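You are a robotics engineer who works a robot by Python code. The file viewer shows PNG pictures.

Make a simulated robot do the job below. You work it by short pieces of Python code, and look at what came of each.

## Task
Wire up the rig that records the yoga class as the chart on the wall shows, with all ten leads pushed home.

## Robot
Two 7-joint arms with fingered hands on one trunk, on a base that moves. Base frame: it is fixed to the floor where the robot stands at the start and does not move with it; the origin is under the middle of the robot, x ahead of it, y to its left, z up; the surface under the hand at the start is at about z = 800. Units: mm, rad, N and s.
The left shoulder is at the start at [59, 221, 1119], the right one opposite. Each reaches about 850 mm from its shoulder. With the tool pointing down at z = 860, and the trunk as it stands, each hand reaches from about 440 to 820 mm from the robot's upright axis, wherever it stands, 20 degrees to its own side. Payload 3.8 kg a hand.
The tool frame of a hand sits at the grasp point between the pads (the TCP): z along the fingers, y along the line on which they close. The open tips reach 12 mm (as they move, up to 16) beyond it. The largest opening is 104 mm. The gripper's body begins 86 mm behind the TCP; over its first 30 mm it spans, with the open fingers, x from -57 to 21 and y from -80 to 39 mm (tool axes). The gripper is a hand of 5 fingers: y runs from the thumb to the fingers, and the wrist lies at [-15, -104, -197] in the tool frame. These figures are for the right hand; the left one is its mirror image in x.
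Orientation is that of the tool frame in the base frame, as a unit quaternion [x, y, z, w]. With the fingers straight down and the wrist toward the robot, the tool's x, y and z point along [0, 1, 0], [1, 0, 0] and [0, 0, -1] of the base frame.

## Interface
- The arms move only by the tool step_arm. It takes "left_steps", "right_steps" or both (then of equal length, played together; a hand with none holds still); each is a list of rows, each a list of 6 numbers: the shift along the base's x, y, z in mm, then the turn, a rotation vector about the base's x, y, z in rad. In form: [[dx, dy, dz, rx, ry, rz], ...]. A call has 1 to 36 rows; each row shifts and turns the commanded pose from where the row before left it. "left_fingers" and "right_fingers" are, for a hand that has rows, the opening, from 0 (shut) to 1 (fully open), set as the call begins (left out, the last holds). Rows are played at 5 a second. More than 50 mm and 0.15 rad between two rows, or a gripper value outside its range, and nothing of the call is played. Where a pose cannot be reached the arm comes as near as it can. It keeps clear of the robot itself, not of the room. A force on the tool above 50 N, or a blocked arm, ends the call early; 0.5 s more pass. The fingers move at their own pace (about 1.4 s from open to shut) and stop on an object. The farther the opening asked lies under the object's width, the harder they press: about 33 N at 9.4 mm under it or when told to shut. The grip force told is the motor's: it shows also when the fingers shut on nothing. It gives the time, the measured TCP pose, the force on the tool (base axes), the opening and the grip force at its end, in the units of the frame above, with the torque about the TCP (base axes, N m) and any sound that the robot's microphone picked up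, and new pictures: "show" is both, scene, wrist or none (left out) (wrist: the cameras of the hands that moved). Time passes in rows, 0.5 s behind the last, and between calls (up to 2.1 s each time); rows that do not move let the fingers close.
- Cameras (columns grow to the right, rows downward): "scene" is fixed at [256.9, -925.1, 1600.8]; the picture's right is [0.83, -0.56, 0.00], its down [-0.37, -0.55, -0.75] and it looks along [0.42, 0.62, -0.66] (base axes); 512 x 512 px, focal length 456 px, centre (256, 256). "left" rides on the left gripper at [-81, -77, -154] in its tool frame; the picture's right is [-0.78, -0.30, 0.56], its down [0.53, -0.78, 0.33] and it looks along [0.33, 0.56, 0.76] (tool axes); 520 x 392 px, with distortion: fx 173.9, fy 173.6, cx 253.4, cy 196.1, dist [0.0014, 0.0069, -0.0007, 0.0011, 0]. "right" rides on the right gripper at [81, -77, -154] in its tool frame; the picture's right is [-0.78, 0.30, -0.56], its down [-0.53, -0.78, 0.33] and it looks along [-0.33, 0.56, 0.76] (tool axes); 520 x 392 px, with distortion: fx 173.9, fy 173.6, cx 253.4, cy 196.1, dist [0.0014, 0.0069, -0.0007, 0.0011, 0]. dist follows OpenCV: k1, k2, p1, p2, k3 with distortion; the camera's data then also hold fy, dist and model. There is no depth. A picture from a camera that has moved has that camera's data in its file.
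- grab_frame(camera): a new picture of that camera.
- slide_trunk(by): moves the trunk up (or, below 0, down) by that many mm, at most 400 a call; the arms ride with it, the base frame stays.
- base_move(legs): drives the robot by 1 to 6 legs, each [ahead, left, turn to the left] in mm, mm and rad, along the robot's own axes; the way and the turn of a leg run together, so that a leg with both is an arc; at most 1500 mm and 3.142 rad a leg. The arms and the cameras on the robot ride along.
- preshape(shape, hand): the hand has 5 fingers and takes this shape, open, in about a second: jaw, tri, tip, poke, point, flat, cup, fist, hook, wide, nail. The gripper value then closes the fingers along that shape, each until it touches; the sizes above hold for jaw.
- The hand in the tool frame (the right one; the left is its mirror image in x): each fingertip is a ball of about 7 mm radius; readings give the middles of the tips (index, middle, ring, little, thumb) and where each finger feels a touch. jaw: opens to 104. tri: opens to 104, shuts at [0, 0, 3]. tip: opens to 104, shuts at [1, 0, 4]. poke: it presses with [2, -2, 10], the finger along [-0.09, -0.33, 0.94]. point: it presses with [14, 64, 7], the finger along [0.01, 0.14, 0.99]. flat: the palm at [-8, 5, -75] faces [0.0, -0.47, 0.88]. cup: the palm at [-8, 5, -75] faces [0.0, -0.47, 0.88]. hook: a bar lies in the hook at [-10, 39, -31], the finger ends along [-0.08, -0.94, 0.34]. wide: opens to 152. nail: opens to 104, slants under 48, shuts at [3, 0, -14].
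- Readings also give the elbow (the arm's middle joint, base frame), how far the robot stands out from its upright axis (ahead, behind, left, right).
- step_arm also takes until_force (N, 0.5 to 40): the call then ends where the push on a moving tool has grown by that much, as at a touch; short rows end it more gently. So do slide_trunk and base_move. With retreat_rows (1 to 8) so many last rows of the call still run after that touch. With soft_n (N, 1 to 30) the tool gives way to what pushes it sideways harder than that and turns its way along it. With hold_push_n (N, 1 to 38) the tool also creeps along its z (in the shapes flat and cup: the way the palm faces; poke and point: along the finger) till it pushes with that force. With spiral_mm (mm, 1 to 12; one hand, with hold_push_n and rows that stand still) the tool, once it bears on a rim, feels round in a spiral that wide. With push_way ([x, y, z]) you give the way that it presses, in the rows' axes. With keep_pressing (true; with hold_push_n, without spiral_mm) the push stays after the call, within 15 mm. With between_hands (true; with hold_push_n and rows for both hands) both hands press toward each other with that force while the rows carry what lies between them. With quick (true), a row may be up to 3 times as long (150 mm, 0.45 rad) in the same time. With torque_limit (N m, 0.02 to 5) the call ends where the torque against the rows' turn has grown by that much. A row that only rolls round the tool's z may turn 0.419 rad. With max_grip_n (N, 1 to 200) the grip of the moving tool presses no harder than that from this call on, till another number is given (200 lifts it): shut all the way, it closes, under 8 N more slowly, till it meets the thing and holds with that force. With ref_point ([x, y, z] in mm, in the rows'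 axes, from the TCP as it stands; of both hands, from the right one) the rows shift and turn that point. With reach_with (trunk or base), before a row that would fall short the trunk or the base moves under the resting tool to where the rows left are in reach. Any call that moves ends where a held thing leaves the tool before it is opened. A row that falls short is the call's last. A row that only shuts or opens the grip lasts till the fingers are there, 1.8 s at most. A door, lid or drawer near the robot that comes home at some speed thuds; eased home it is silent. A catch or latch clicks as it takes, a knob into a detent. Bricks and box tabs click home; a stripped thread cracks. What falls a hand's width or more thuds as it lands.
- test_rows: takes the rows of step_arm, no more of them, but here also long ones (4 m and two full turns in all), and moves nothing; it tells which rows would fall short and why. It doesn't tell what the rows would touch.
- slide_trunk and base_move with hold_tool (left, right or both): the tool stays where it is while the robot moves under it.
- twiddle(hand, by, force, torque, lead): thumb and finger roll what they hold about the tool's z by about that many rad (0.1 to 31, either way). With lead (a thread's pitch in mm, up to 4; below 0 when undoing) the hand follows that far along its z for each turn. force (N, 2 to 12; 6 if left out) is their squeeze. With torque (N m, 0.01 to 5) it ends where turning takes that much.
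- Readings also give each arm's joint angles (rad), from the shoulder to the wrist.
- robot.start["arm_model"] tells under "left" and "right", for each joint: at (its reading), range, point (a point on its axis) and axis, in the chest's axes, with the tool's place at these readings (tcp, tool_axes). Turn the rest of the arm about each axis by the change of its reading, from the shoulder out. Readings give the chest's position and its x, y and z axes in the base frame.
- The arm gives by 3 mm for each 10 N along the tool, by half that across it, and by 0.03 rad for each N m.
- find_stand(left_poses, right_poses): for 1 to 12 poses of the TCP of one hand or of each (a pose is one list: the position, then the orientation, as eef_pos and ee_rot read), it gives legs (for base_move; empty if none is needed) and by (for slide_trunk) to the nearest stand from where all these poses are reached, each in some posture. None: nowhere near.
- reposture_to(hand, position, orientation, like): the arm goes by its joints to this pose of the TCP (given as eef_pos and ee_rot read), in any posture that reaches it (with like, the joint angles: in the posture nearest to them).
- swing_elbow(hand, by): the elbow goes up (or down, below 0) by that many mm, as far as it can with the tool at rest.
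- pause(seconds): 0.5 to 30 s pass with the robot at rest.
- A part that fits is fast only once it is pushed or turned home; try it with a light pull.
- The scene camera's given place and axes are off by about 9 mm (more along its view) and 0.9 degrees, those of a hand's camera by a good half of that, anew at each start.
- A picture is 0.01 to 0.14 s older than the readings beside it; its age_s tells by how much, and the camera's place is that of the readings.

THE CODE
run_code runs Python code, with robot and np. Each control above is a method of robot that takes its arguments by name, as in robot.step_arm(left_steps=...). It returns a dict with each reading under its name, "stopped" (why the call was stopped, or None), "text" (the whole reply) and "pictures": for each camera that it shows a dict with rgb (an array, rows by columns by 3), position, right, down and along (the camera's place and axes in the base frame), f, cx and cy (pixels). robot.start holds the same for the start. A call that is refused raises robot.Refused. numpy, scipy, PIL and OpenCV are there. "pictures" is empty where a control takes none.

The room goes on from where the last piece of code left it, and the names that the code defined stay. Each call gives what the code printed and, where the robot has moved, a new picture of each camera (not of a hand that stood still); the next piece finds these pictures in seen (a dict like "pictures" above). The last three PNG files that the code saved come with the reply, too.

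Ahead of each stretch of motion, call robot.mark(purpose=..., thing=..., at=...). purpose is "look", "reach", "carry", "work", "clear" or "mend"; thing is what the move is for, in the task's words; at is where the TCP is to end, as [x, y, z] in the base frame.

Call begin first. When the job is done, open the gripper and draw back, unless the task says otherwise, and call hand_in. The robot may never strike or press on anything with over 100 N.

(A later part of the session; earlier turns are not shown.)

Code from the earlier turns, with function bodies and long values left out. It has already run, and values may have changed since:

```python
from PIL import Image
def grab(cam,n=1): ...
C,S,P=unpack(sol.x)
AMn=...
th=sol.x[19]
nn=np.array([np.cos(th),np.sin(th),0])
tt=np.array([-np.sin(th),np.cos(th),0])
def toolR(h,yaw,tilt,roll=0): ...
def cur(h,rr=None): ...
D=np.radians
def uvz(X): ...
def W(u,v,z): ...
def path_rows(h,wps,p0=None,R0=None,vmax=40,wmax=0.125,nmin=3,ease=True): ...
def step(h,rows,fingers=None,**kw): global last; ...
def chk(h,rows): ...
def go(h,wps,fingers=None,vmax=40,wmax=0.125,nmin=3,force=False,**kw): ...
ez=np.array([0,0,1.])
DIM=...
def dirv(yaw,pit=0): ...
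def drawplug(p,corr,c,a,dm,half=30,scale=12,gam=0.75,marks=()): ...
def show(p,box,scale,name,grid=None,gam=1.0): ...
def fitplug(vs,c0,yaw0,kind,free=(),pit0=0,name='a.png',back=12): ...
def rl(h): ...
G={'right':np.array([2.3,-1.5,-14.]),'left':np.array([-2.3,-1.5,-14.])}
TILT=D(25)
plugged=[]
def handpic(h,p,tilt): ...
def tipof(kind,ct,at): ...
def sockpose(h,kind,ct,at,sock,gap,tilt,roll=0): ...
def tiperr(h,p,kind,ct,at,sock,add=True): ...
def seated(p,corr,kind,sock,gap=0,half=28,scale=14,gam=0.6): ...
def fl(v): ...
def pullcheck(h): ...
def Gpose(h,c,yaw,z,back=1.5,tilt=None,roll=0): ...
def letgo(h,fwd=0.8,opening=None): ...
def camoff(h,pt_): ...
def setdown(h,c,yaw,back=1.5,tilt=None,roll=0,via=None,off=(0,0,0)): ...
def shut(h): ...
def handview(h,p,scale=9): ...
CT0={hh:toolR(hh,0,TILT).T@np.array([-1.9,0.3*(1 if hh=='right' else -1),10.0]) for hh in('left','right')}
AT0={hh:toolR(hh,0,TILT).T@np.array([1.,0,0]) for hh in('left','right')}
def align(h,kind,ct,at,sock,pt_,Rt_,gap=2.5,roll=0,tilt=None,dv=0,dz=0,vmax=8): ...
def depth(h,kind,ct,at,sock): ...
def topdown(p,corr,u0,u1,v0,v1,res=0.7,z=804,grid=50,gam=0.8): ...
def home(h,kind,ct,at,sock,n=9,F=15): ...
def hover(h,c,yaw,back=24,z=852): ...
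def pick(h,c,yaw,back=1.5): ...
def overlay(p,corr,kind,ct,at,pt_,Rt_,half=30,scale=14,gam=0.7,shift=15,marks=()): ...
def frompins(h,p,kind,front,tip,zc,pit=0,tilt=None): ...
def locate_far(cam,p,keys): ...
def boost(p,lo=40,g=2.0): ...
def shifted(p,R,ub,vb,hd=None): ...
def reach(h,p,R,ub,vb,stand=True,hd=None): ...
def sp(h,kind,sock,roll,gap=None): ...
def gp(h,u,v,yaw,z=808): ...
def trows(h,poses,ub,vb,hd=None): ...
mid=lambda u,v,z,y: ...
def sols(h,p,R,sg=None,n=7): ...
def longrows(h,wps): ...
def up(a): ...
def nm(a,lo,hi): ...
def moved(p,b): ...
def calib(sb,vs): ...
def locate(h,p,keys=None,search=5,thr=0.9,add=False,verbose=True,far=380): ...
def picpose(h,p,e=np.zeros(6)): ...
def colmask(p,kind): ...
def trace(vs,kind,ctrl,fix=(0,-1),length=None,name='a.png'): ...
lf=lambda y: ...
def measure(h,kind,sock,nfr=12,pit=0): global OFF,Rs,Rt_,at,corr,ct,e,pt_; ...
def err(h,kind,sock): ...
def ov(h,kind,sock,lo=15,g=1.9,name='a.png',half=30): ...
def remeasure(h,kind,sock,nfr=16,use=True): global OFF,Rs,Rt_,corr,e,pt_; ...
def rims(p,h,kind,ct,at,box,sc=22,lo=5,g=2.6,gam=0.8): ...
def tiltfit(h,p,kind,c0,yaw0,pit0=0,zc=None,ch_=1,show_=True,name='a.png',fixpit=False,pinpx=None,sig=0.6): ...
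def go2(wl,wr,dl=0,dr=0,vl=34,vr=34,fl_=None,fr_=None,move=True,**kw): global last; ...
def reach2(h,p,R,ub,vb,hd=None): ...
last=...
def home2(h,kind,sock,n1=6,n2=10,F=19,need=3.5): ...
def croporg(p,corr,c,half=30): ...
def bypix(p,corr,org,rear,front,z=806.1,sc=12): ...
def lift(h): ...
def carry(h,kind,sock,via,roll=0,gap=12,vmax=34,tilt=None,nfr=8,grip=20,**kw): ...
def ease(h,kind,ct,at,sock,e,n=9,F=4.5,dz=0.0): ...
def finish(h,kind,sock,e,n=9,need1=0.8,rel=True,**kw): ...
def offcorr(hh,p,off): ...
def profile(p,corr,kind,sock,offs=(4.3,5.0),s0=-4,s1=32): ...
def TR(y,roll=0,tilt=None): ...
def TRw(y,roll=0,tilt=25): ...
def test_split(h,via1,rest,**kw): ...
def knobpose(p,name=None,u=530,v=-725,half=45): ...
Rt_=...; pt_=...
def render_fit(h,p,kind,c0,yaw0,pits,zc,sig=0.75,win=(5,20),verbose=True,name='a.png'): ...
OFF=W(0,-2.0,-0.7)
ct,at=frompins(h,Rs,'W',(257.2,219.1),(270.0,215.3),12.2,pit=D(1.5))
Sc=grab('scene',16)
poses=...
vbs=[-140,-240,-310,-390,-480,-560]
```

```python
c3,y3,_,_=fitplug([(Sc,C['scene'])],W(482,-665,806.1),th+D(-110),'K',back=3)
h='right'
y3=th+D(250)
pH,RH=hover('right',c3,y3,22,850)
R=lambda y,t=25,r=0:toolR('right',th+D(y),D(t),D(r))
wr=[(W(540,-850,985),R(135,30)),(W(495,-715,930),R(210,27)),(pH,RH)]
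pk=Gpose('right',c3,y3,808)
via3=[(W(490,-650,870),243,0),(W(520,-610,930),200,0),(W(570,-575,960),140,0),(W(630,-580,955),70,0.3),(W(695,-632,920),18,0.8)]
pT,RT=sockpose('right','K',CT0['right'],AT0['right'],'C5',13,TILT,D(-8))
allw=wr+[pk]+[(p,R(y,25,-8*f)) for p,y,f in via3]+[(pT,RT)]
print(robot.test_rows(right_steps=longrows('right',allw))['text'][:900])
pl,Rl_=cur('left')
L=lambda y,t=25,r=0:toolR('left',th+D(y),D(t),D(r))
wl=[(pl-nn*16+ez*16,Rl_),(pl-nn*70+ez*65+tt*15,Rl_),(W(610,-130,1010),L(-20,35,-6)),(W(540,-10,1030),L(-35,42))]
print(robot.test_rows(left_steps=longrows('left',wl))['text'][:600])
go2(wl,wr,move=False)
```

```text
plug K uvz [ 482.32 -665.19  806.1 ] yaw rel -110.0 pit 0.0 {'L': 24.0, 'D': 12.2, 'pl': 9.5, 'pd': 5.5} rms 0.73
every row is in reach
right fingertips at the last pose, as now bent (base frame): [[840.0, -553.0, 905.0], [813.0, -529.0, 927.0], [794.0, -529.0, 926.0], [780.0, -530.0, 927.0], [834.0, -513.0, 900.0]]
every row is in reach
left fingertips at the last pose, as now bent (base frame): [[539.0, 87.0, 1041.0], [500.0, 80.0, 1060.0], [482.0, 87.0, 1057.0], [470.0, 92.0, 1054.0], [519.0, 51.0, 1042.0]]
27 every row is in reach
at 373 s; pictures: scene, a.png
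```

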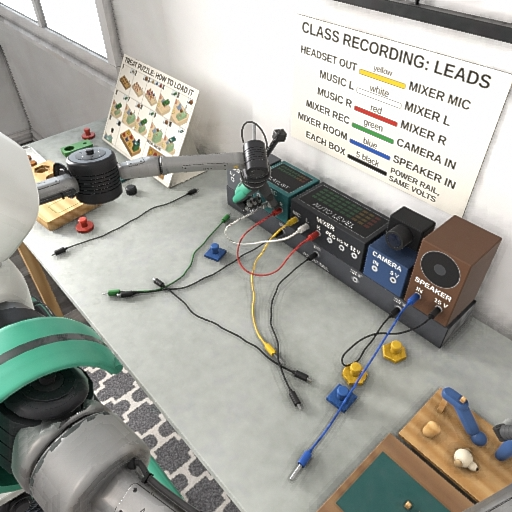

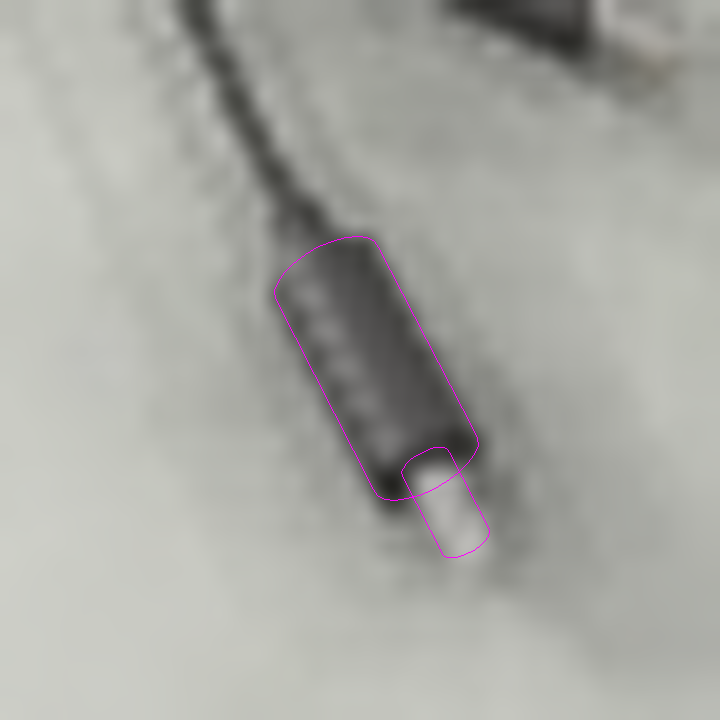

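```python
h='right'; THING='black lead (camera 9 V)'; OFFL=OFF.copy(); OFF=W(0,0.2,-0.3)
robot.mark(purpose='reach',thing=THING,at=fl(pk[0]))
r=go2(wl,wr,vl=30)
if r:
    Rp=grab(h,6)
    c3,y3,_,_=fitplug([(Rp,C[h])],c3,y3,'K',back=-3)
    Sc=grab('scene',10)
    Image.fromarray(np.hstack([seated(Sc,C['scene'],'W','ML',1.2,half=20,scale=14),seated(Sc,C['scene'],'R','MR',1.2,half=20,scale=14)])).save('b.png')
```

```text
27 every row is in reach
t 378.8 stopped None
left [ 535.5   66.2 1029.2] uvz [ 539.48  -10.03 1029.2 ] F [0.4, 0.4, -0.3] T [0.01, 0.01, 0.0] gap 25.1 grip 0.1 q [1.688, 1.843, -1.346, 2.354, -2.136, 1.026, -1.244] elbow [49.7, 127.0, 1125.6]
right [ 572.3 -571.   835.1] uvz [ 486.   -646.05  835.1 ] F [0.1, 0.8, -0.1] T [0.02, 0.02, 0.02] gap 26.0 grip 0.1 q [1.751, 0.682, -1.899, 1.403, 2.018, -1.908, -1.929] elbow [466.7, -714.0, 1106.8]
  > left joints allow a turn about the tool's z of: [0.873, -6.283]
  > right joints allow a turn about the tool's z of: [4.712, -1.222]
plug K uvz [ 482.37 -667.94  806.1 ] yaw rel 247.4 pit 0.0 {'L': 24.0, 'D': 12.2, 'pl': 9.5, 'pd': 5.5} rms 0.62
at 379 s; pictures: scene, right, left, a.png, b.png
```

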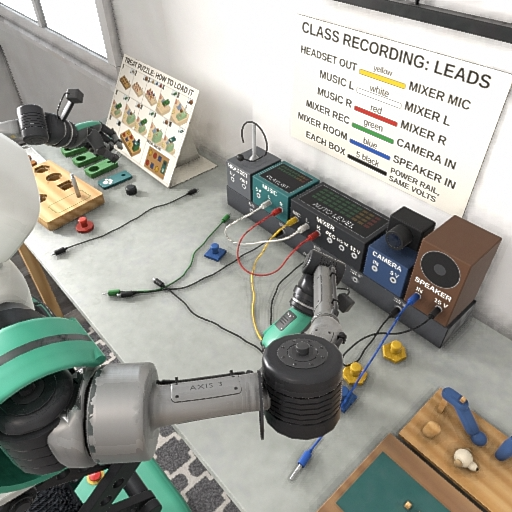

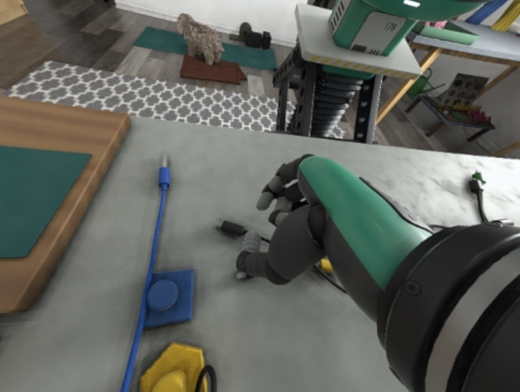

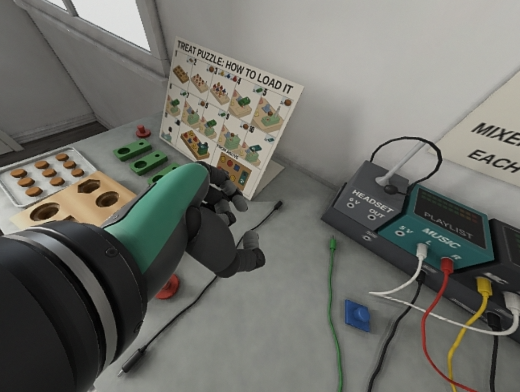

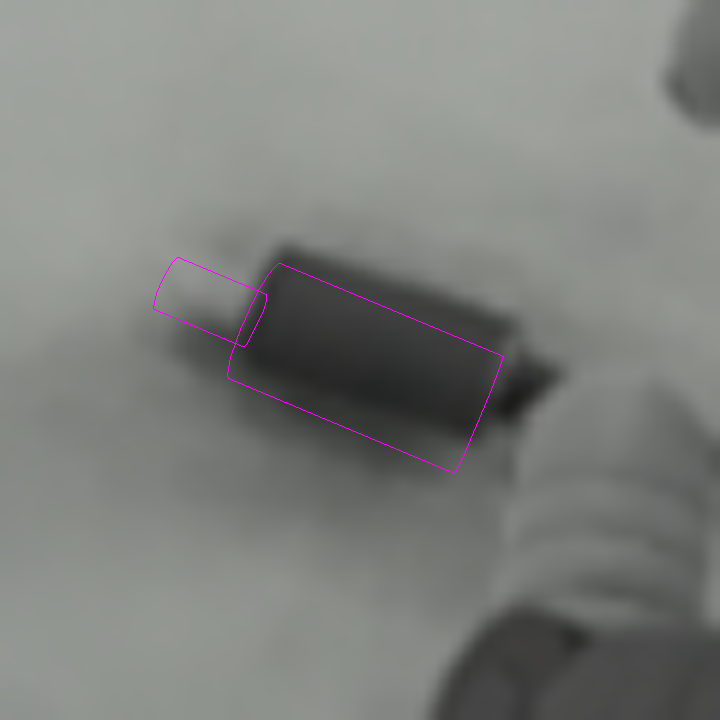

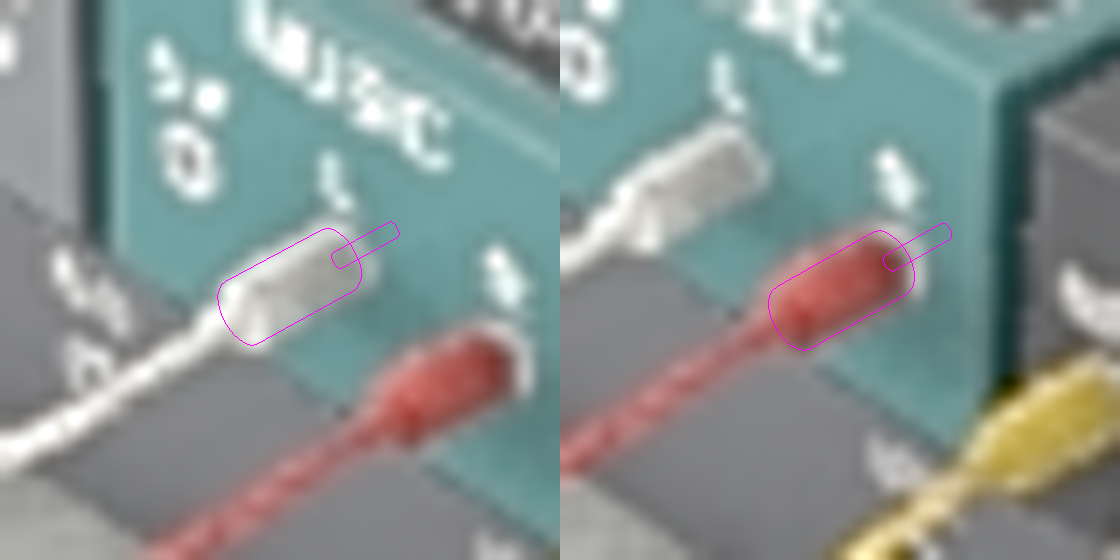

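```python
org=croporg(Rp,C[h],c3)
c3b,y3b=bypix(Rp,C[h],org,(494,379),(260,302))
Image.fromarray(drawplug(Rp,C[h],c3b,dirv(y3b),DIM['K'],30,12)).save('b.png')
ok=pick(h,c3b,y3b,1.5); print(ok)
Rp=grab(h,4); Image.fromarray(handview(h,Rp)).save('a.png')
```

```text
bypix [ 479.53 -666.96  806.1 ] len 24.4 yaw -107.8
5 every row is in reach
t 380.2 stopped None
right [ 569.8 -594.8  798.5] uvz [ 480.16 -669.25  798.5 ] F [-0.8, -0.6, -0.2] T [0.0, -0.01, -0.01] gap 26.0 grip 0.0 q [1.695, 0.71, -1.941, 1.401, 1.948, -1.848, -2.005] elbow [463.0, -717.7, 1092.1]
  > right joints allow a turn about the tool's z of: [4.538, -1.222]
t 381.6 stopped None
right [ 568.8 -593.6  794.5] uvz [ 479.34 -667.93  794.5 ] F [-0.1, -1.3, 4.2] T [0.0, 0.01, -0.02] gap 25.9 grip 0.1 q [1.686, 0.707, -1.941, 1.393, 1.943, -1.841, -2.009] elbow [465.8, -718.4, 1092.8]
  > right joints allow a turn about the tool's z of: [4.538, -1.222]
['mean force: [0.03, -0.07, 0.67]', 'fingertips: [[2.1, 19.9, -14.4], [-7.6, -4.5, -46.7], [-25.0, -6.8, -55.5], [-36.9, -8.6, -62.1], [2.1, -20.9, -15.4]]', 'touch: [[-2.3, 21.1, -8.3], -, -, -, [-2.1, -22.8, -7.4]]']
G [ 481.96 -664.68  808.15]
t 383.1 stopped None
right [ 569.  -593.9  794.1] uvz [ 479.5  -668.25  794.1 ] F [-0.1, -0.4, 1.7] T [0.04, 0.0, 0.0] gap 9.9 grip 3.8 q [1.684, 0.707, -1.941, 1.393, 1.943, -1.843, -2.011] elbow [465.8, -718.4, 1092.8]
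  > right joints allow a turn about the tool's z of: [4.538, -1.222]
['mean force: [-0.18, 0.13, 2.97]', 'fingertips: [[2.7, 11.0, -14.2], [-8.3, -3.7, -49.5], [-25.3, -6.6, -60.5], [-35.6, -7.7, -65.4], [3.0, -13.1, -16.0]]', 'touch: [[3.1, 7.8, -13.2], -, -, -, [2.5, -7.3, -14.7]]']
G [ 482.13 -665.03  807.75]
True
at 383 s; pictures: scene, right, b.png, a.png
```

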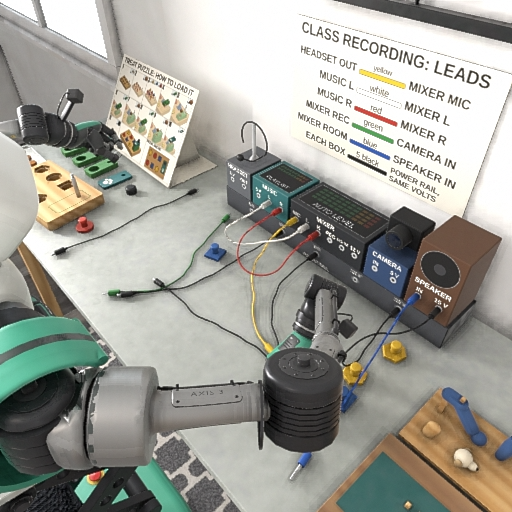

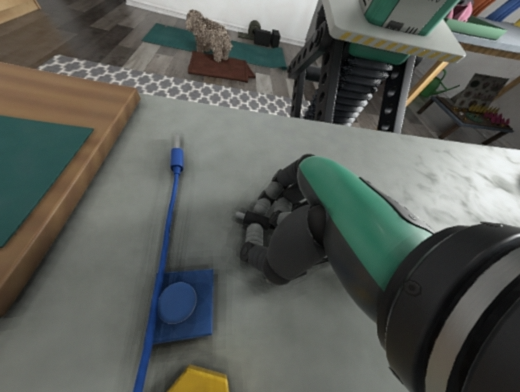

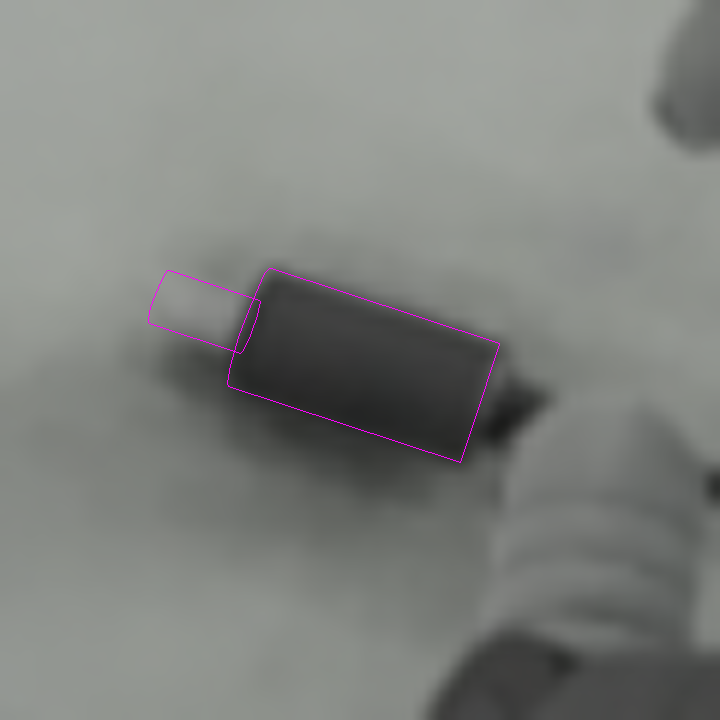

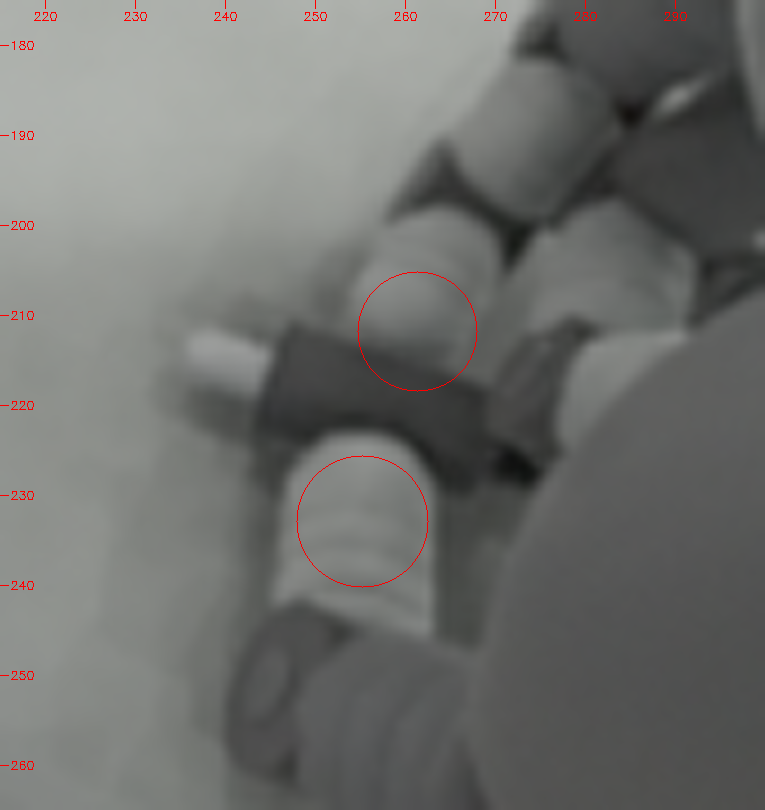

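```python
via3=[(W(497,-643,865),243,0),(W(540,-595,925),203,0),(W(588,-562,960),143,0),(W(640,-577,958),72,0.3),(W(697,-630,922),18,0.8)]
t=robot.test_rows(right_steps=longrows('right',[(p,R(y,25,-8*f)) for p,y,f in via3]+[(pT,RT)]))['text']; print(t[:200])
if 'every row is in reach' in t:
    ok=carry(h,'K','C5',via3,roll=D(-8),gap=13,wmax=0.14)
```

```text
every row is in reach
right fingertips at the last pose, as now bent (base frame): [[839.0, -546.0, 903.0], [811.0, -531.0, 929.0], [792.0, -531.0, 929.0], [779.0, -531.0, 930.0], [834.0, -522.0, 901.
t 384.2 stopped None
right [ 568.2 -595.7  813.6] uvz [ 478.45 -669.92  813.6 ] F [0.6, -1.1, -0.2] T [0.03, 0.0, 0.0] gap 7.9 grip 5.1 q [1.712, 0.73, -1.92, 1.426, 1.953, -1.878, -1.991] elbow [463.2, -722.8, 1096.8]
  > right joints allow a turn about the tool's z of: [4.538, -1.222]
['fingertips: [[4.0, 10.1, -12.4], [-8.1, -2.7, -57.6], [-25.1, -5.0, -64.1], [-37.3, -6.1, -68.4], [2.1, -12.7, -15.2]]', 'touch: [[3.8, 4.4, -12.4], -, -, -, [2.1, -6.6, -14.9]]']
35 every row is in reach
t 391.8 stopped None
right [ 840.5 -535.9  888.5] uvz [ 756.47 -649.14  888.5 ] F [0.3, 0.3, -0.2] T [0.02, -0.05, -0.02] gap 6.9 grip 8.9 q [1.902, 0.374, -2.096, 1.138, 1.058, -1.513, 2.546] elbow [493.9, -627.4, 1142.5]
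  > right joints allow a turn about the tool's z of: [0.698, -2.094]
['fingertips: [[4.7, 10.6, -14.0], [-7.6, -1.4, -58.5], [-25.1, -4.2, -66.4], [-37.3, -6.7, -71.2], [2.1, -12.7, -15.2]]', 'touch: [[4.9, 4.7, -12.6], -, -, -, [3.6, -8.2, -14.0]]']
locate ['X12', 'CIN', 'C5'] true - reading (uvz) [-0.11  1.28 -0.27] res 0.17
OFF [-1.    1.24  1.  ]
in hand (level frame) [-1.2   0.16 11.7 ] rel G [ 2.63 -1.34 -1.96] yaw 5.0 rms 0.7
tip - socket (u,v,z) [-12.63   2.63  -1.02] axis yaw,pitch [ 4.91 -1.12]
at 392 s; pictures: scene, right, a.png
```

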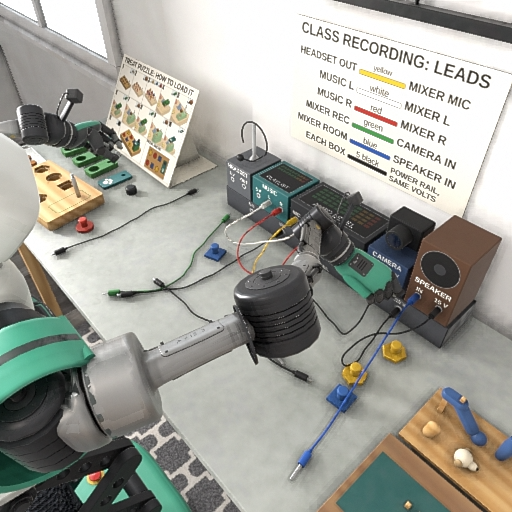

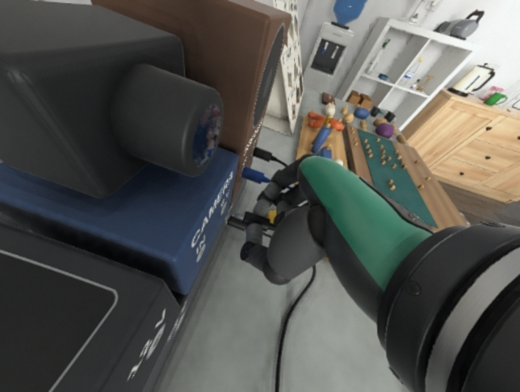

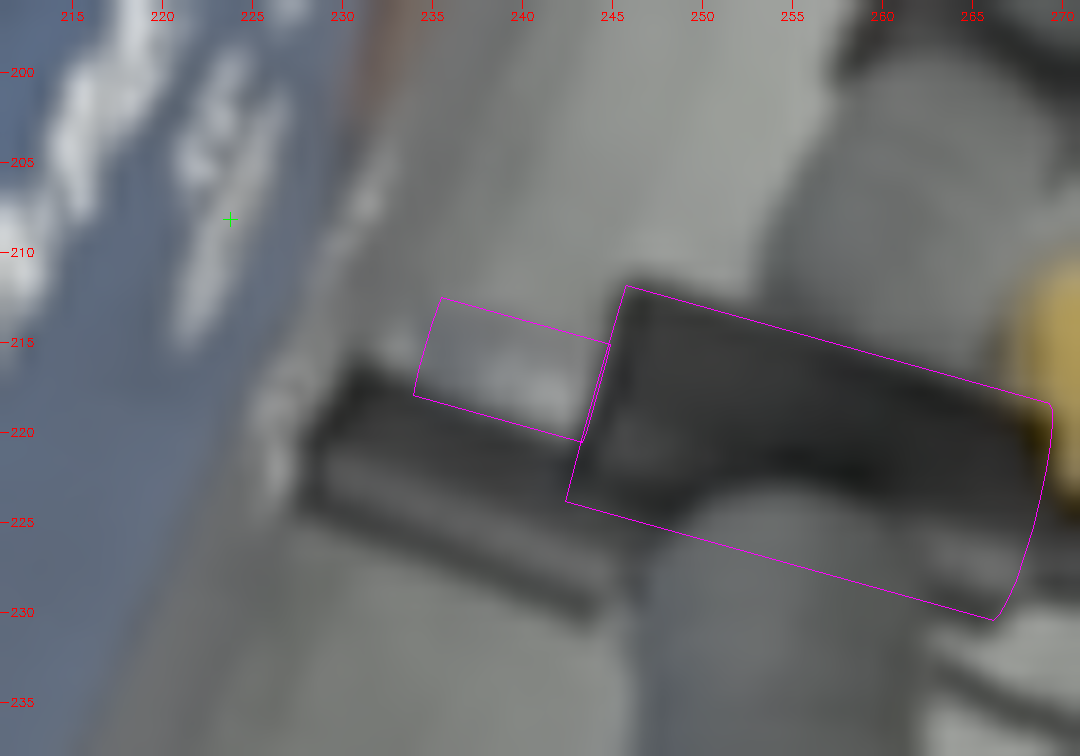

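```python
Rs=grab(h,20)
show(boost(Rs,20,2.0),(225,200,280,240),18,'c.png',grid=5,gam=0.9)
q,Rl=handpic(h,Rs,TILT); cl=Rl@ct; al=Rl@at
o=render_fit(h,Rs,'K',cl[:2],np.arctan2(al[1],al[0]),[-6,-3,0,4,8,12],11.7,name='b.png')
Sc=grab('scene',8); show(Sc,(300,220,440,380),6,'a.png',gam=0.7)
```

```text
-6 cost 9155 x,y [-1.28 -0.32] yaw 3.2 dr 0.31
-3 cost 8612 x,y [-1.06  0.04] yaw 3.3 dr 0.35
0 cost 8309 x,y [-0.78  0.1 ] yaw 4.8 dr 0.37
4 cost 7956 x,y [-0.71  0.27] yaw 5.6 dr 0.42
8 cost 8610 x,y [-0.59  0.71] yaw 4.9 dr 0.33
12 cost 10693 x,y [-0.19  0.57] yaw 6.4 dr -0.03
at 392 s; pictures: c.png, b.png, a.png
```

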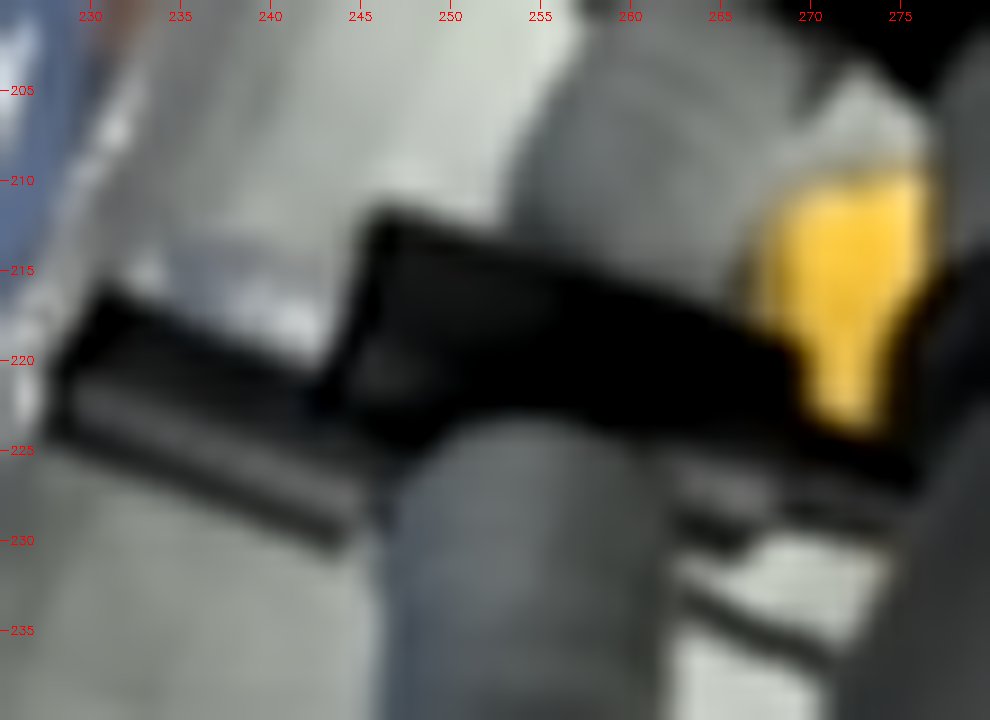

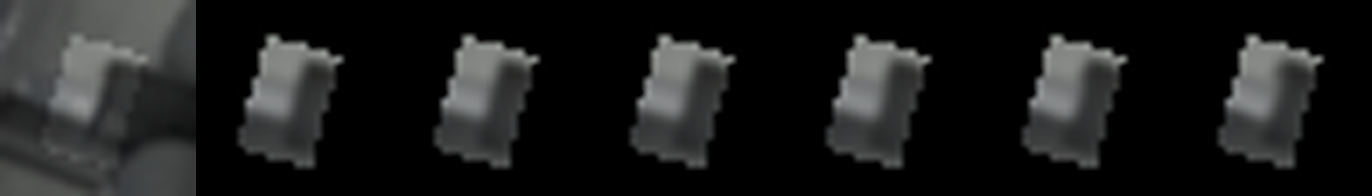

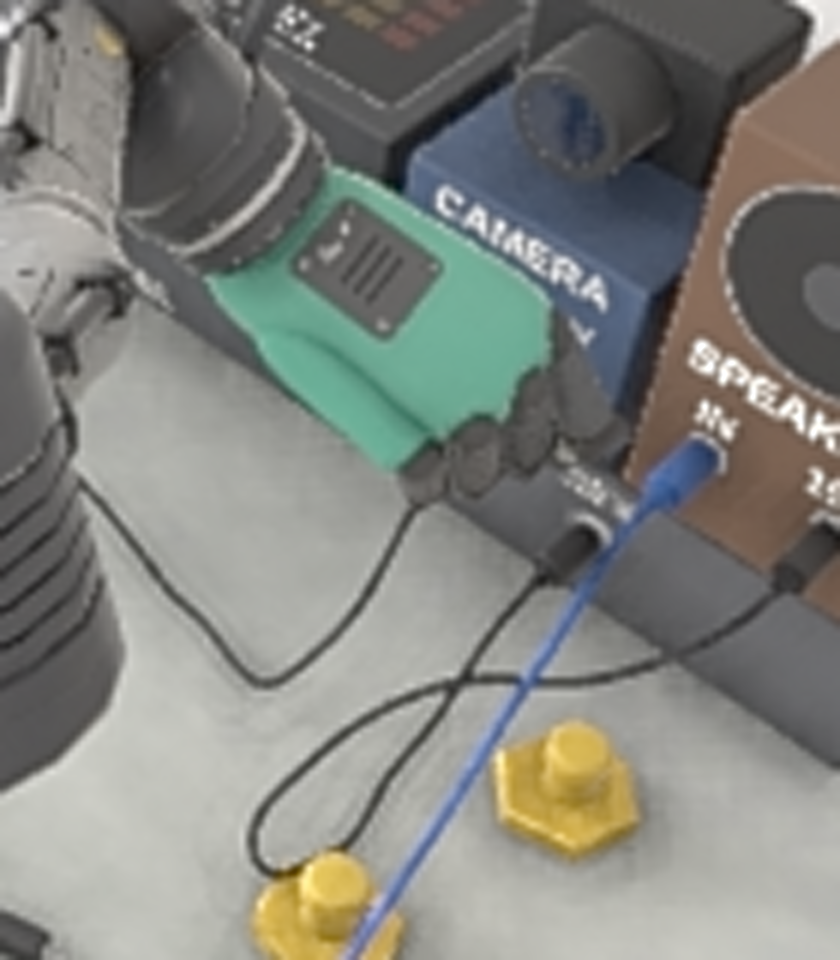

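```python
ct,at=frompins(h,Rs,'K',(244.1,218.0),(234.6,215.05),11.7,pit=D(1.5))
e=err(h,'K','C5')
align(h,'K',ct,at,'C5',pt_,Rt_,gap=3.5,roll=D(-8))
remeasure(h,'K','C5',10)
```

```text
pin length 9.7 centre [-1.25  0.71 11.71] yaw 3.8
tip - socket (u,v,z) [-12.64   2.82  -0.48] axis yaw,pitch [3.94 0.5 ]
t 394.0 stopped None
right [ 850.5 -534.5  889.1] uvz [ 766.56 -649.17  889.1 ] F [0.4, -0.6, -0.9] T [0.06, -0.02, 0.0] gap 6.9 grip 9.0 q [1.868, 0.309, -2.073, 0.997, 1.087, -1.534, 2.519] elbow [494.3, -611.4, 1130.3]
  > right joints allow a turn about the tool's z of: [0.524, -2.094]
locate ['X12', 'C5'] true - reading (uvz) [-0.9  -0.5   0.38] res 0.08
new OFF [-0.05 -0.29 -0.29] old [-1.    1.24  1.  ]
tip - socket (u,v,z) [-3.51  0.27  1.29] axis yaw,pitch [-0.09  0.12]
at 394 s; pictures: scene, right, a.png
```

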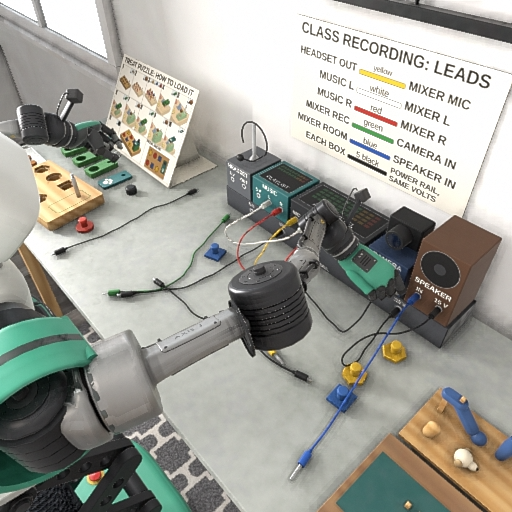

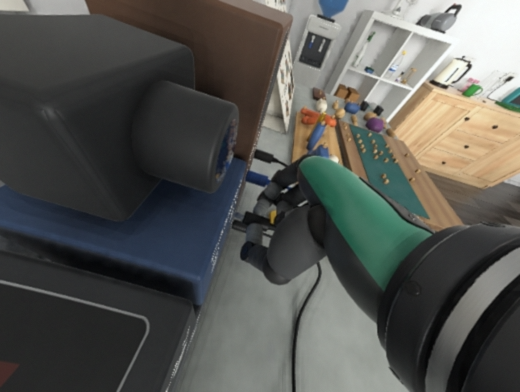

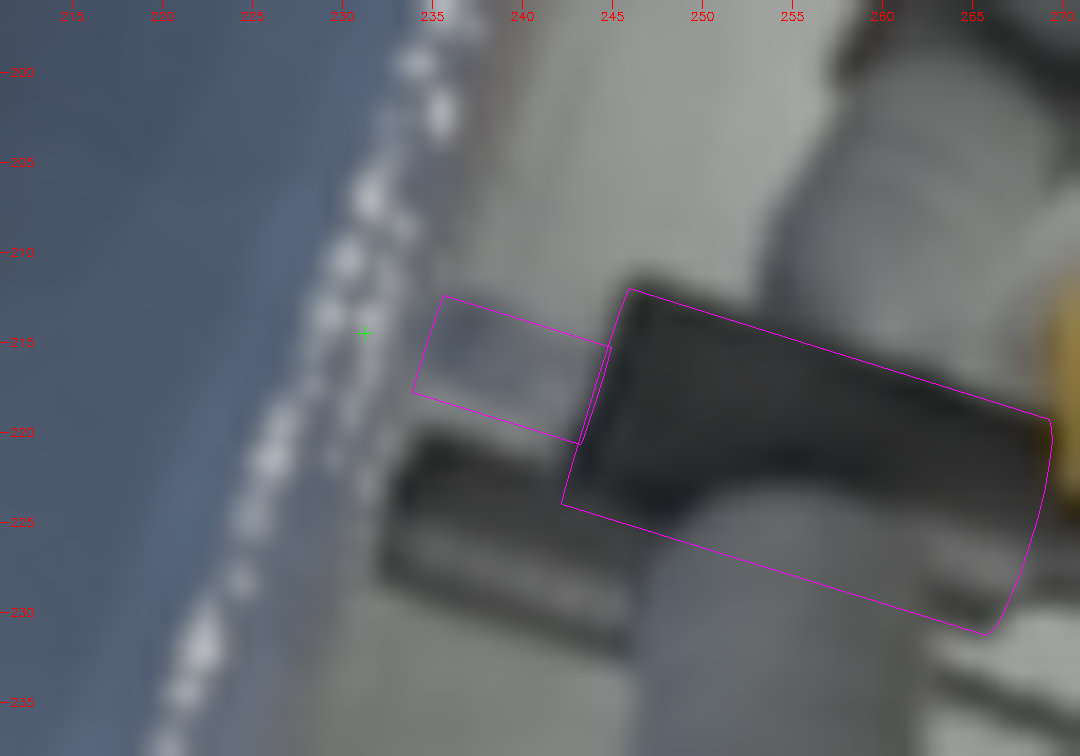

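```python
e=np.array([-3.5,0.4,1.1]); sn=finish(h,'K','C5',e,need1=1.5); print(sn,plugged)
```

```text
t 396.4 stopped None
right [ 855.6 -534.4  887.8] uvz [ 771.63 -649.79  887.8 ] F [-4.2, 1.1, -0.6] T [-0.02, 0.0, 0.03] gap 7.0 grip 11.0 q [1.855, 0.29, -2.07, 0.953, 1.087, -1.524, 2.499] elbow [499.7, -602.3, 1132.7]
  > right joints allow a turn about the tool's z of: [0.349, -2.094]
['mean force: [-2.18, 0.54, -0.18]', 'fingertips: [[5.2, 9.3, -13.7], [-7.8, -2.8, -57.8], [-24.8, -3.8, -65.9], [-37.3, -6.7, -71.2], [1.8, -13.3, -14.1]]', 'touch: [[3.7, 4.6, -13.6], -, -, -, [4.7, -7.8, -12.4]]']
tip by readings [ 2.88 -0.49 -0.97]
t 398.0 stopped None
right [ 858.3 -532.8  889. ] uvz [ 774.53 -648.59  889.  ] F [-8.4, -0.1, -0.2] T [0.01, -0.14, 0.03] gap 7.0 grip 12.8 q [1.847, 0.278, -2.066, 0.923, 1.087, -1.518, 2.487] elbow [497.1, -600.6, 1128.7]
  > right joints allow a turn about the tool's z of: [0.349, -2.094]
['mean force: [-6.35, 0.58, -0.57]', 'fingertips: [[5.2, 9.3, -13.7], [-7.8, -2.8, -57.8], [-24.8, -3.8, -65.9], [-37.3, -6.7, -71.2], [2.3, -13.3, -16.4]]', 'touch: [[4.5, 5.5, -13.4], -, -, -, [5.1, -8.2, -12.0]]']
tip by readings [5.8  0.66 0.2 ]
t 400.4 stopped None
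right [ 864.6 -532.5  888.4] uvz [ 780.81 -649.18  888.4 ] F [-17.1, 0.5, -0.6] T [0.0, -0.22, 0.04] gap 7.0 grip 20.0 q [1.827, 0.244, -2.059, 0.85, 1.087, -1.503, 2.456] elbow [495.3, -590.6, 1124.9]
  > right joints allow a turn about the tool's z of: [0.175, -2.094]
  > heard: snap
['mean force: [-12.78, 0.21, -0.43]', 'fingertips: [[5.1, 8.7, -13.5], [-7.8, -2.8, -57.8], [-24.8, -3.8, -65.9], [-37.3, -6.7, -71.2], [2.3, -13.3, -16.4]]', 'touch: [[5.1, 4.7, -12.6], -, -, -, [3.7, -7.5, -12.7]]']
tip by readings [12.06  0.07 -0.36]
snap True
t 401.5 stopped None
right [ 860.7 -533.3  888.6] uvz [ 776.83 -649.42  888.6 ] F [5.0, 3.6, -0.3] T [-0.07, 0.1, 0.09] gap 5.7 grip 20.0 q [1.843, 0.278, -2.056, 0.92, 1.077, -1.518, 2.482] elbow [495.9, -599.3, 1127.3]
  > right joints allow a turn about the tool's z of: [0.349, -2.094]
moved back 4.0 mean F [-2.07, 2.2, -0.24]
t 403.4 stopped None
right [ 859.2 -535.8  888.9] uvz [ 774.99 -651.68  888.9 ] F [0.2, -0.2, -0.2] T [-0.02, 0.01, -0.03] gap 25.7 grip 0.0 q [1.843, 0.283, -2.054, 0.925, 1.075, -1.52, 2.484] elbow [494.9, -603.3, 1130.8]
  > right joints allow a turn about the tool's z of: [0.349, -2.094]
True ['P3', 'P2', 'MR', 'XMIC', 'XL', 'XR', 'P5', 'S15', 'SIN', 'ML', 'C5']
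at 403 s; pictures: scene, right
```

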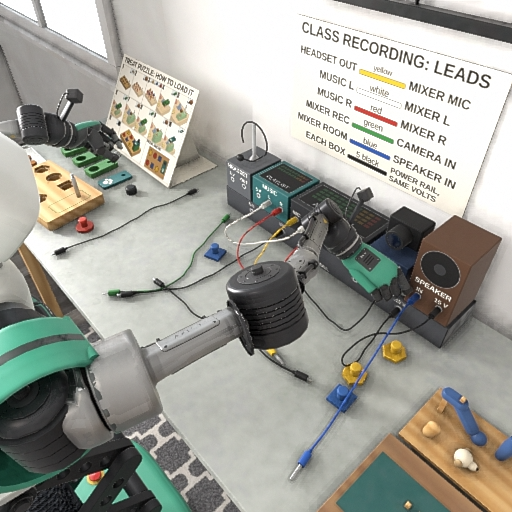

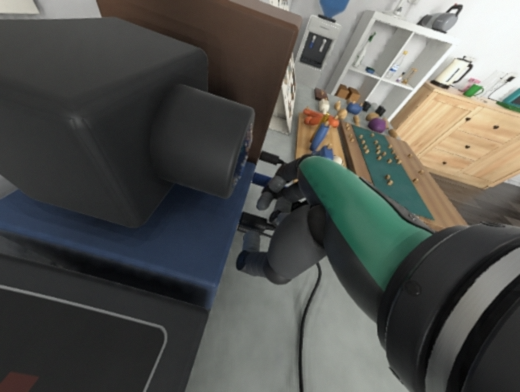

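```python
c4,y4,_,_=fitplug([(Sc,C['scene'])],W(462,-228,806.1),th+D(97),'K',back=3,name='b.png')
pr,Rr=cur(h)
pH,RH=hover(h,c4,y4,22,848)
wr=[(pr-nn*16+ez*16,Rr),(pr-nn*70+ez*62+tt*10,Rr),(W(590,-520,970),R(45,27,-3)),(W(480,-340,915),R(88)),(pH,RH)]
robot.mark(purpose='clear',thing=THING,at=fl(wr[1][0]))
rows=path_rows(h,wr,vmax=36,wmax=0.14)
if chk(h,rows):
    THING='black lead (mixer 12 V)'
    robot.mark(purpose='reach',thing=THING,at=fl(Gpose(h,c4,y4,808)[0]))
    step(h,rows)
    Rp=grab(h,6)
    c4,y4,_,_=fitplug([(Rp,C[h])],c4,y4,'K',back=-3)
    Image.fromarray(topdown(Rp,C[h],330,540,-130,-330,res=0.22,z=805,grid=20,gam=0.7)).save('b.png')
    Sc=grab('scene',10)
    Image.fromarray(np.hstack([seated(Sc,C['scene'],'K','C5',1.2,half=20,scale=14),seated(Sc,C['scene'],'K','S15',1.2,half=20,scale=14)])).save('c.png')
```

```text
plug K uvz [ 460.51 -235.28  806.1 ] yaw rel 96.1 pit 0.0 {'L': 24.0, 'D': 12.2, 'pl': 9.5, 'pd': 5.5} rms 1.03
21 every row is in reach
t 408.1 stopped None
right [ 493.6 -183.8  834.6] uvz [ 462.72 -251.61  834.6 ] F [0.9, -0.3, -0.6] T [-0.02, -0.02, -0.01] gap 25.7 grip 0.0 q [1.874, 0.253, -2.016, 2.059, 0.618, -1.011, 2.274] elbow [498.7, -594.3, 1136.5]
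  > right joints allow a turn about the tool's z of: [1.745, -6.283]
plug K uvz [ 461.24 -228.98  806.1 ] yaw rel 97.5 pit 0.0 {'L': 24.0, 'D': 12.2, 'pl': 9.5, 'pd': 5.5} rms 0.39
at 408 s; pictures: scene, right, a.png, b.png, c.png
```

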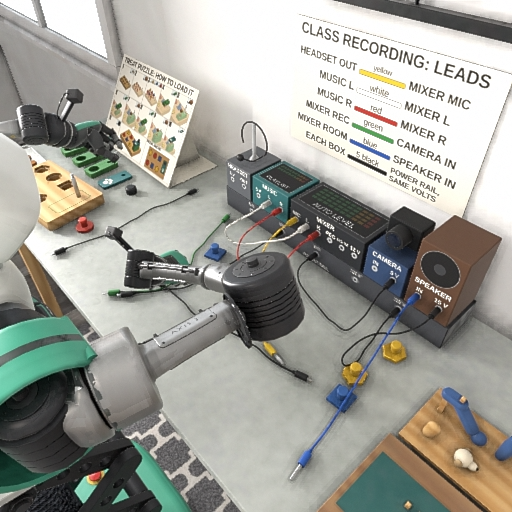

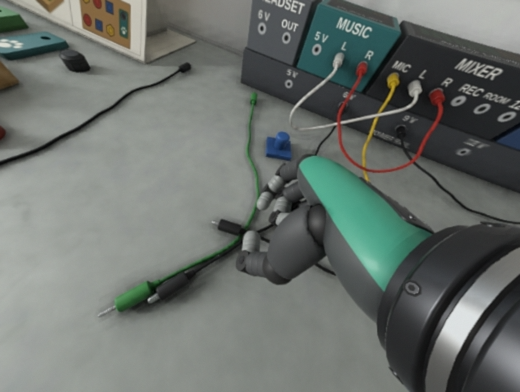

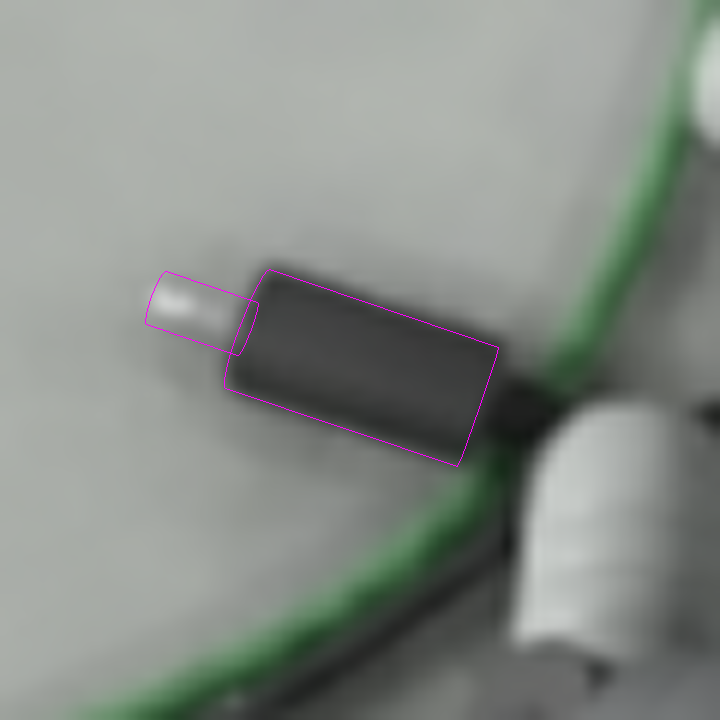

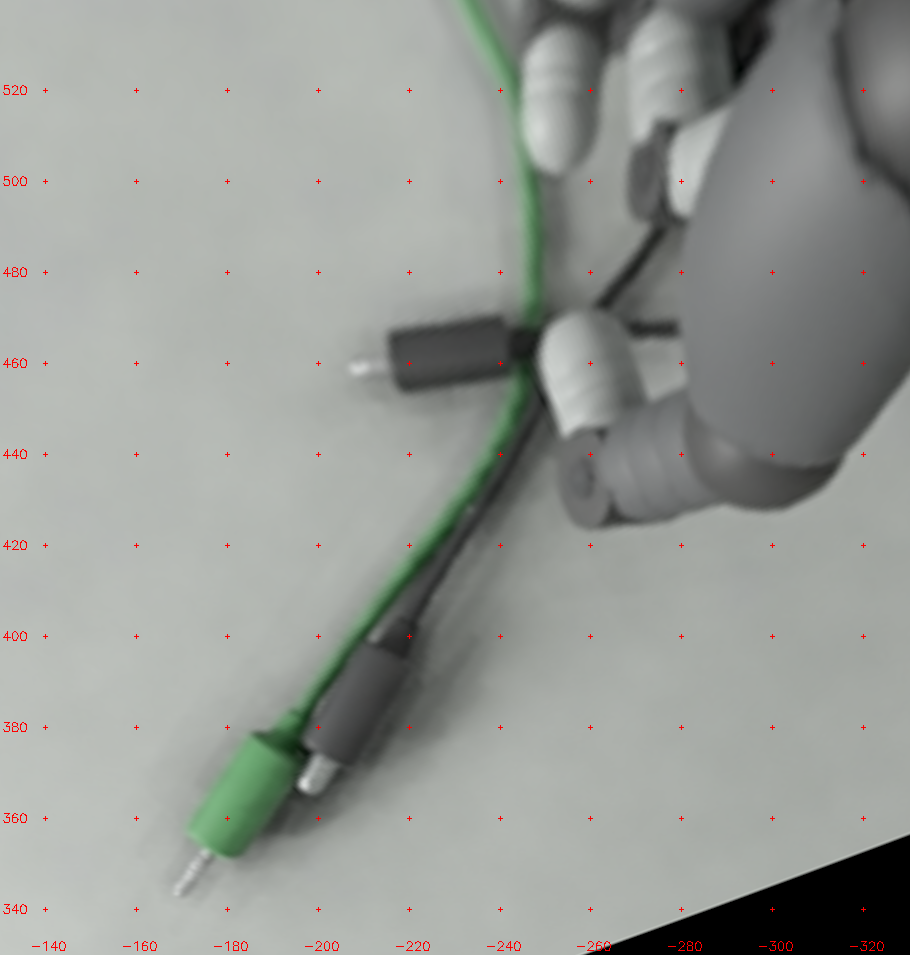

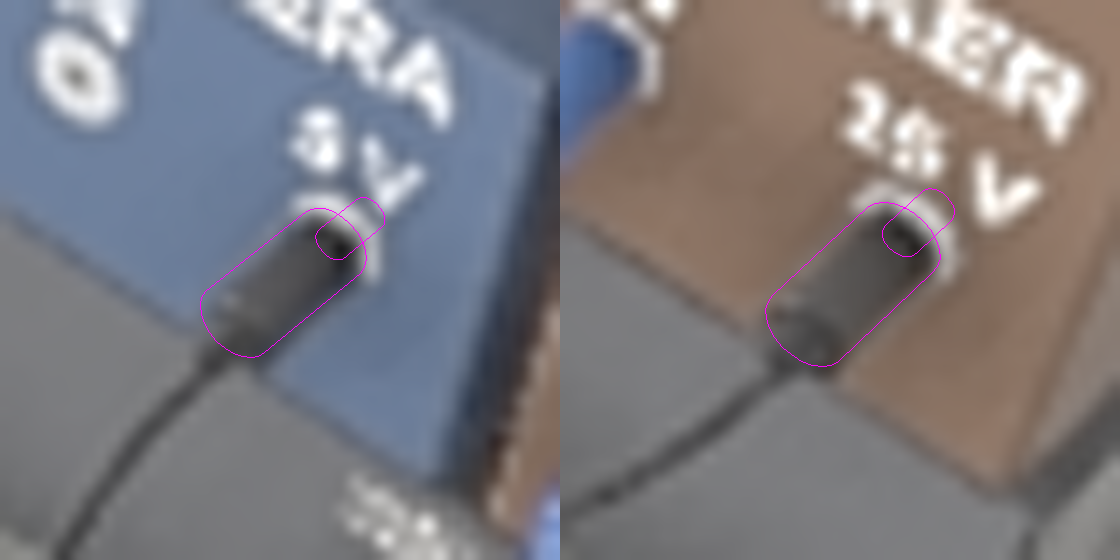

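```python
def pick2(h,c,yaw,back=1.5,op=0.205,tilt=None,roll=0,side=0):
    c=c+lf(yaw)*side
    pB,RB=Gpose(h,c,yaw,811,back,tilt,roll)
    robot.mark(purpose='reach',thing=THING,at=fl(pB-ez*4))
    go(h,[Gpose(h,c,yaw,828,back+2,tilt,roll),(pB,RB)],vmax=22,fingers=op)
    step(h,[[0]*6]*6,hold_push_n=3,push_way=[0,0,-1]); rl(h)
    p0,R0_=cur(h); g=p0+R0_@G[h]; print('G',uvz(g))
    if g[2]>809.3: print('NOT DOWN'); Image.fromarray(handview(h,grab(h,6))).save('a.png'); return False
    shut(h); return 5<last[h+'_finger_gap']<14
ok=pick2(h,c4,y4,0.6); print(ok)
Rp=grab(h,4); Image.fromarray(handview(h,Rp)).save('a.png')
via4=[(W(465,-245,875),95,0),(W(480,-295,945),85,0),(W(540,-400,970),60,0),(W(620,-510,940),25,0),(W(695,-555,865),3,0)]
pT,RT=sockpose(h,'K',CT0[h],AT0[h],'P4',13,TILT,0)
print(robot.test_rows(right_steps=longrows('right',[(p,R(y)) for p,y,f in via4]+[(pT,RT),sp(h,'K','P4',0,-13)]))['text'][:500])
```

```text
5 every row is in reach
t 409.4 stopped None
right [ 490.6 -158.6  796. ] uvz [ 463.31 -226.24  796.  ] F [-0.3, 0.6, -0.3] T [0.02, -0.02, 0.01] gap 22.1 grip 0.1 q [1.731, 0.175, -2.011, 1.923, 0.543, -0.995, 2.229] elbow [495.2, -569.5, 1098.3]
  > right joints allow a turn about the tool's z of: [1.92, -6.283]
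t 410.9 stopped None
right [ 491.7 -158.5  794.4] uvz [ 464.41 -226.3   794.4 ] F [-1.2, 0.0, 1.6] T [-0.04, 0.07, 0.01] gap 21.9 grip 0.0 q [1.726, 0.176, -2.012, 1.92, 0.541, -0.991, 2.225] elbow [499.4, -566.3, 1098.4]
  > right joints allow a turn about the tool's z of: [1.92, -6.283]
['mean force: [-0.43, -0.35, 1.79]', 'fingertips: [[2.8, 17.3, -14.1], [-9.1, -4.1, -47.6], [-25.2, -7.1, -55.0], [-37.4, -8.3, -62.4], [3.3, -19.8, -14.7]]']
G [ 463.46 -230.26  808.07]
t 413.5 stopped None
right [ 491.3 -158.2  794.3] uvz [ 464.06 -225.95  794.3 ] F [-0.5, 0.6, 3.7] T [-0.03, -0.02, -0.02] gap 6.8 grip 5.3 q [1.721, 0.176, -2.011, 1.92, 0.534, -0.995, 2.227] elbow [495.8, -568.9, 1096.2]
  > right joints allow a turn about the tool's z of: [1.92, -6.283]
['mean force: [-0.63, -0.02, 3.08]', 'fingertips: [[4.5, 9.7, -13.2], [-8.8, -3.3, -56.2], [-25.3, -5.2, -64.2], [-36.9, -5.6, -68.5], [3.4, -13.6, -14.6]]', 'touch: [[2.0, 6.8, -11.9], -, -, -, [3.4, -8.7, -14.5]]']
G [ 463.08 -229.88  807.98]
True
every row is in reach
right fingertips at the last pose, as now bent (base frame): [[853.0, -451.0, 835.0], [822.0, -442.0, 868.0], [804.0, -443.0, 869.0], [791.0, -443.0, 868.0], [848.0, -427.0, 836.0]]
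at 414 s; pictures: scene, right, a.png
```

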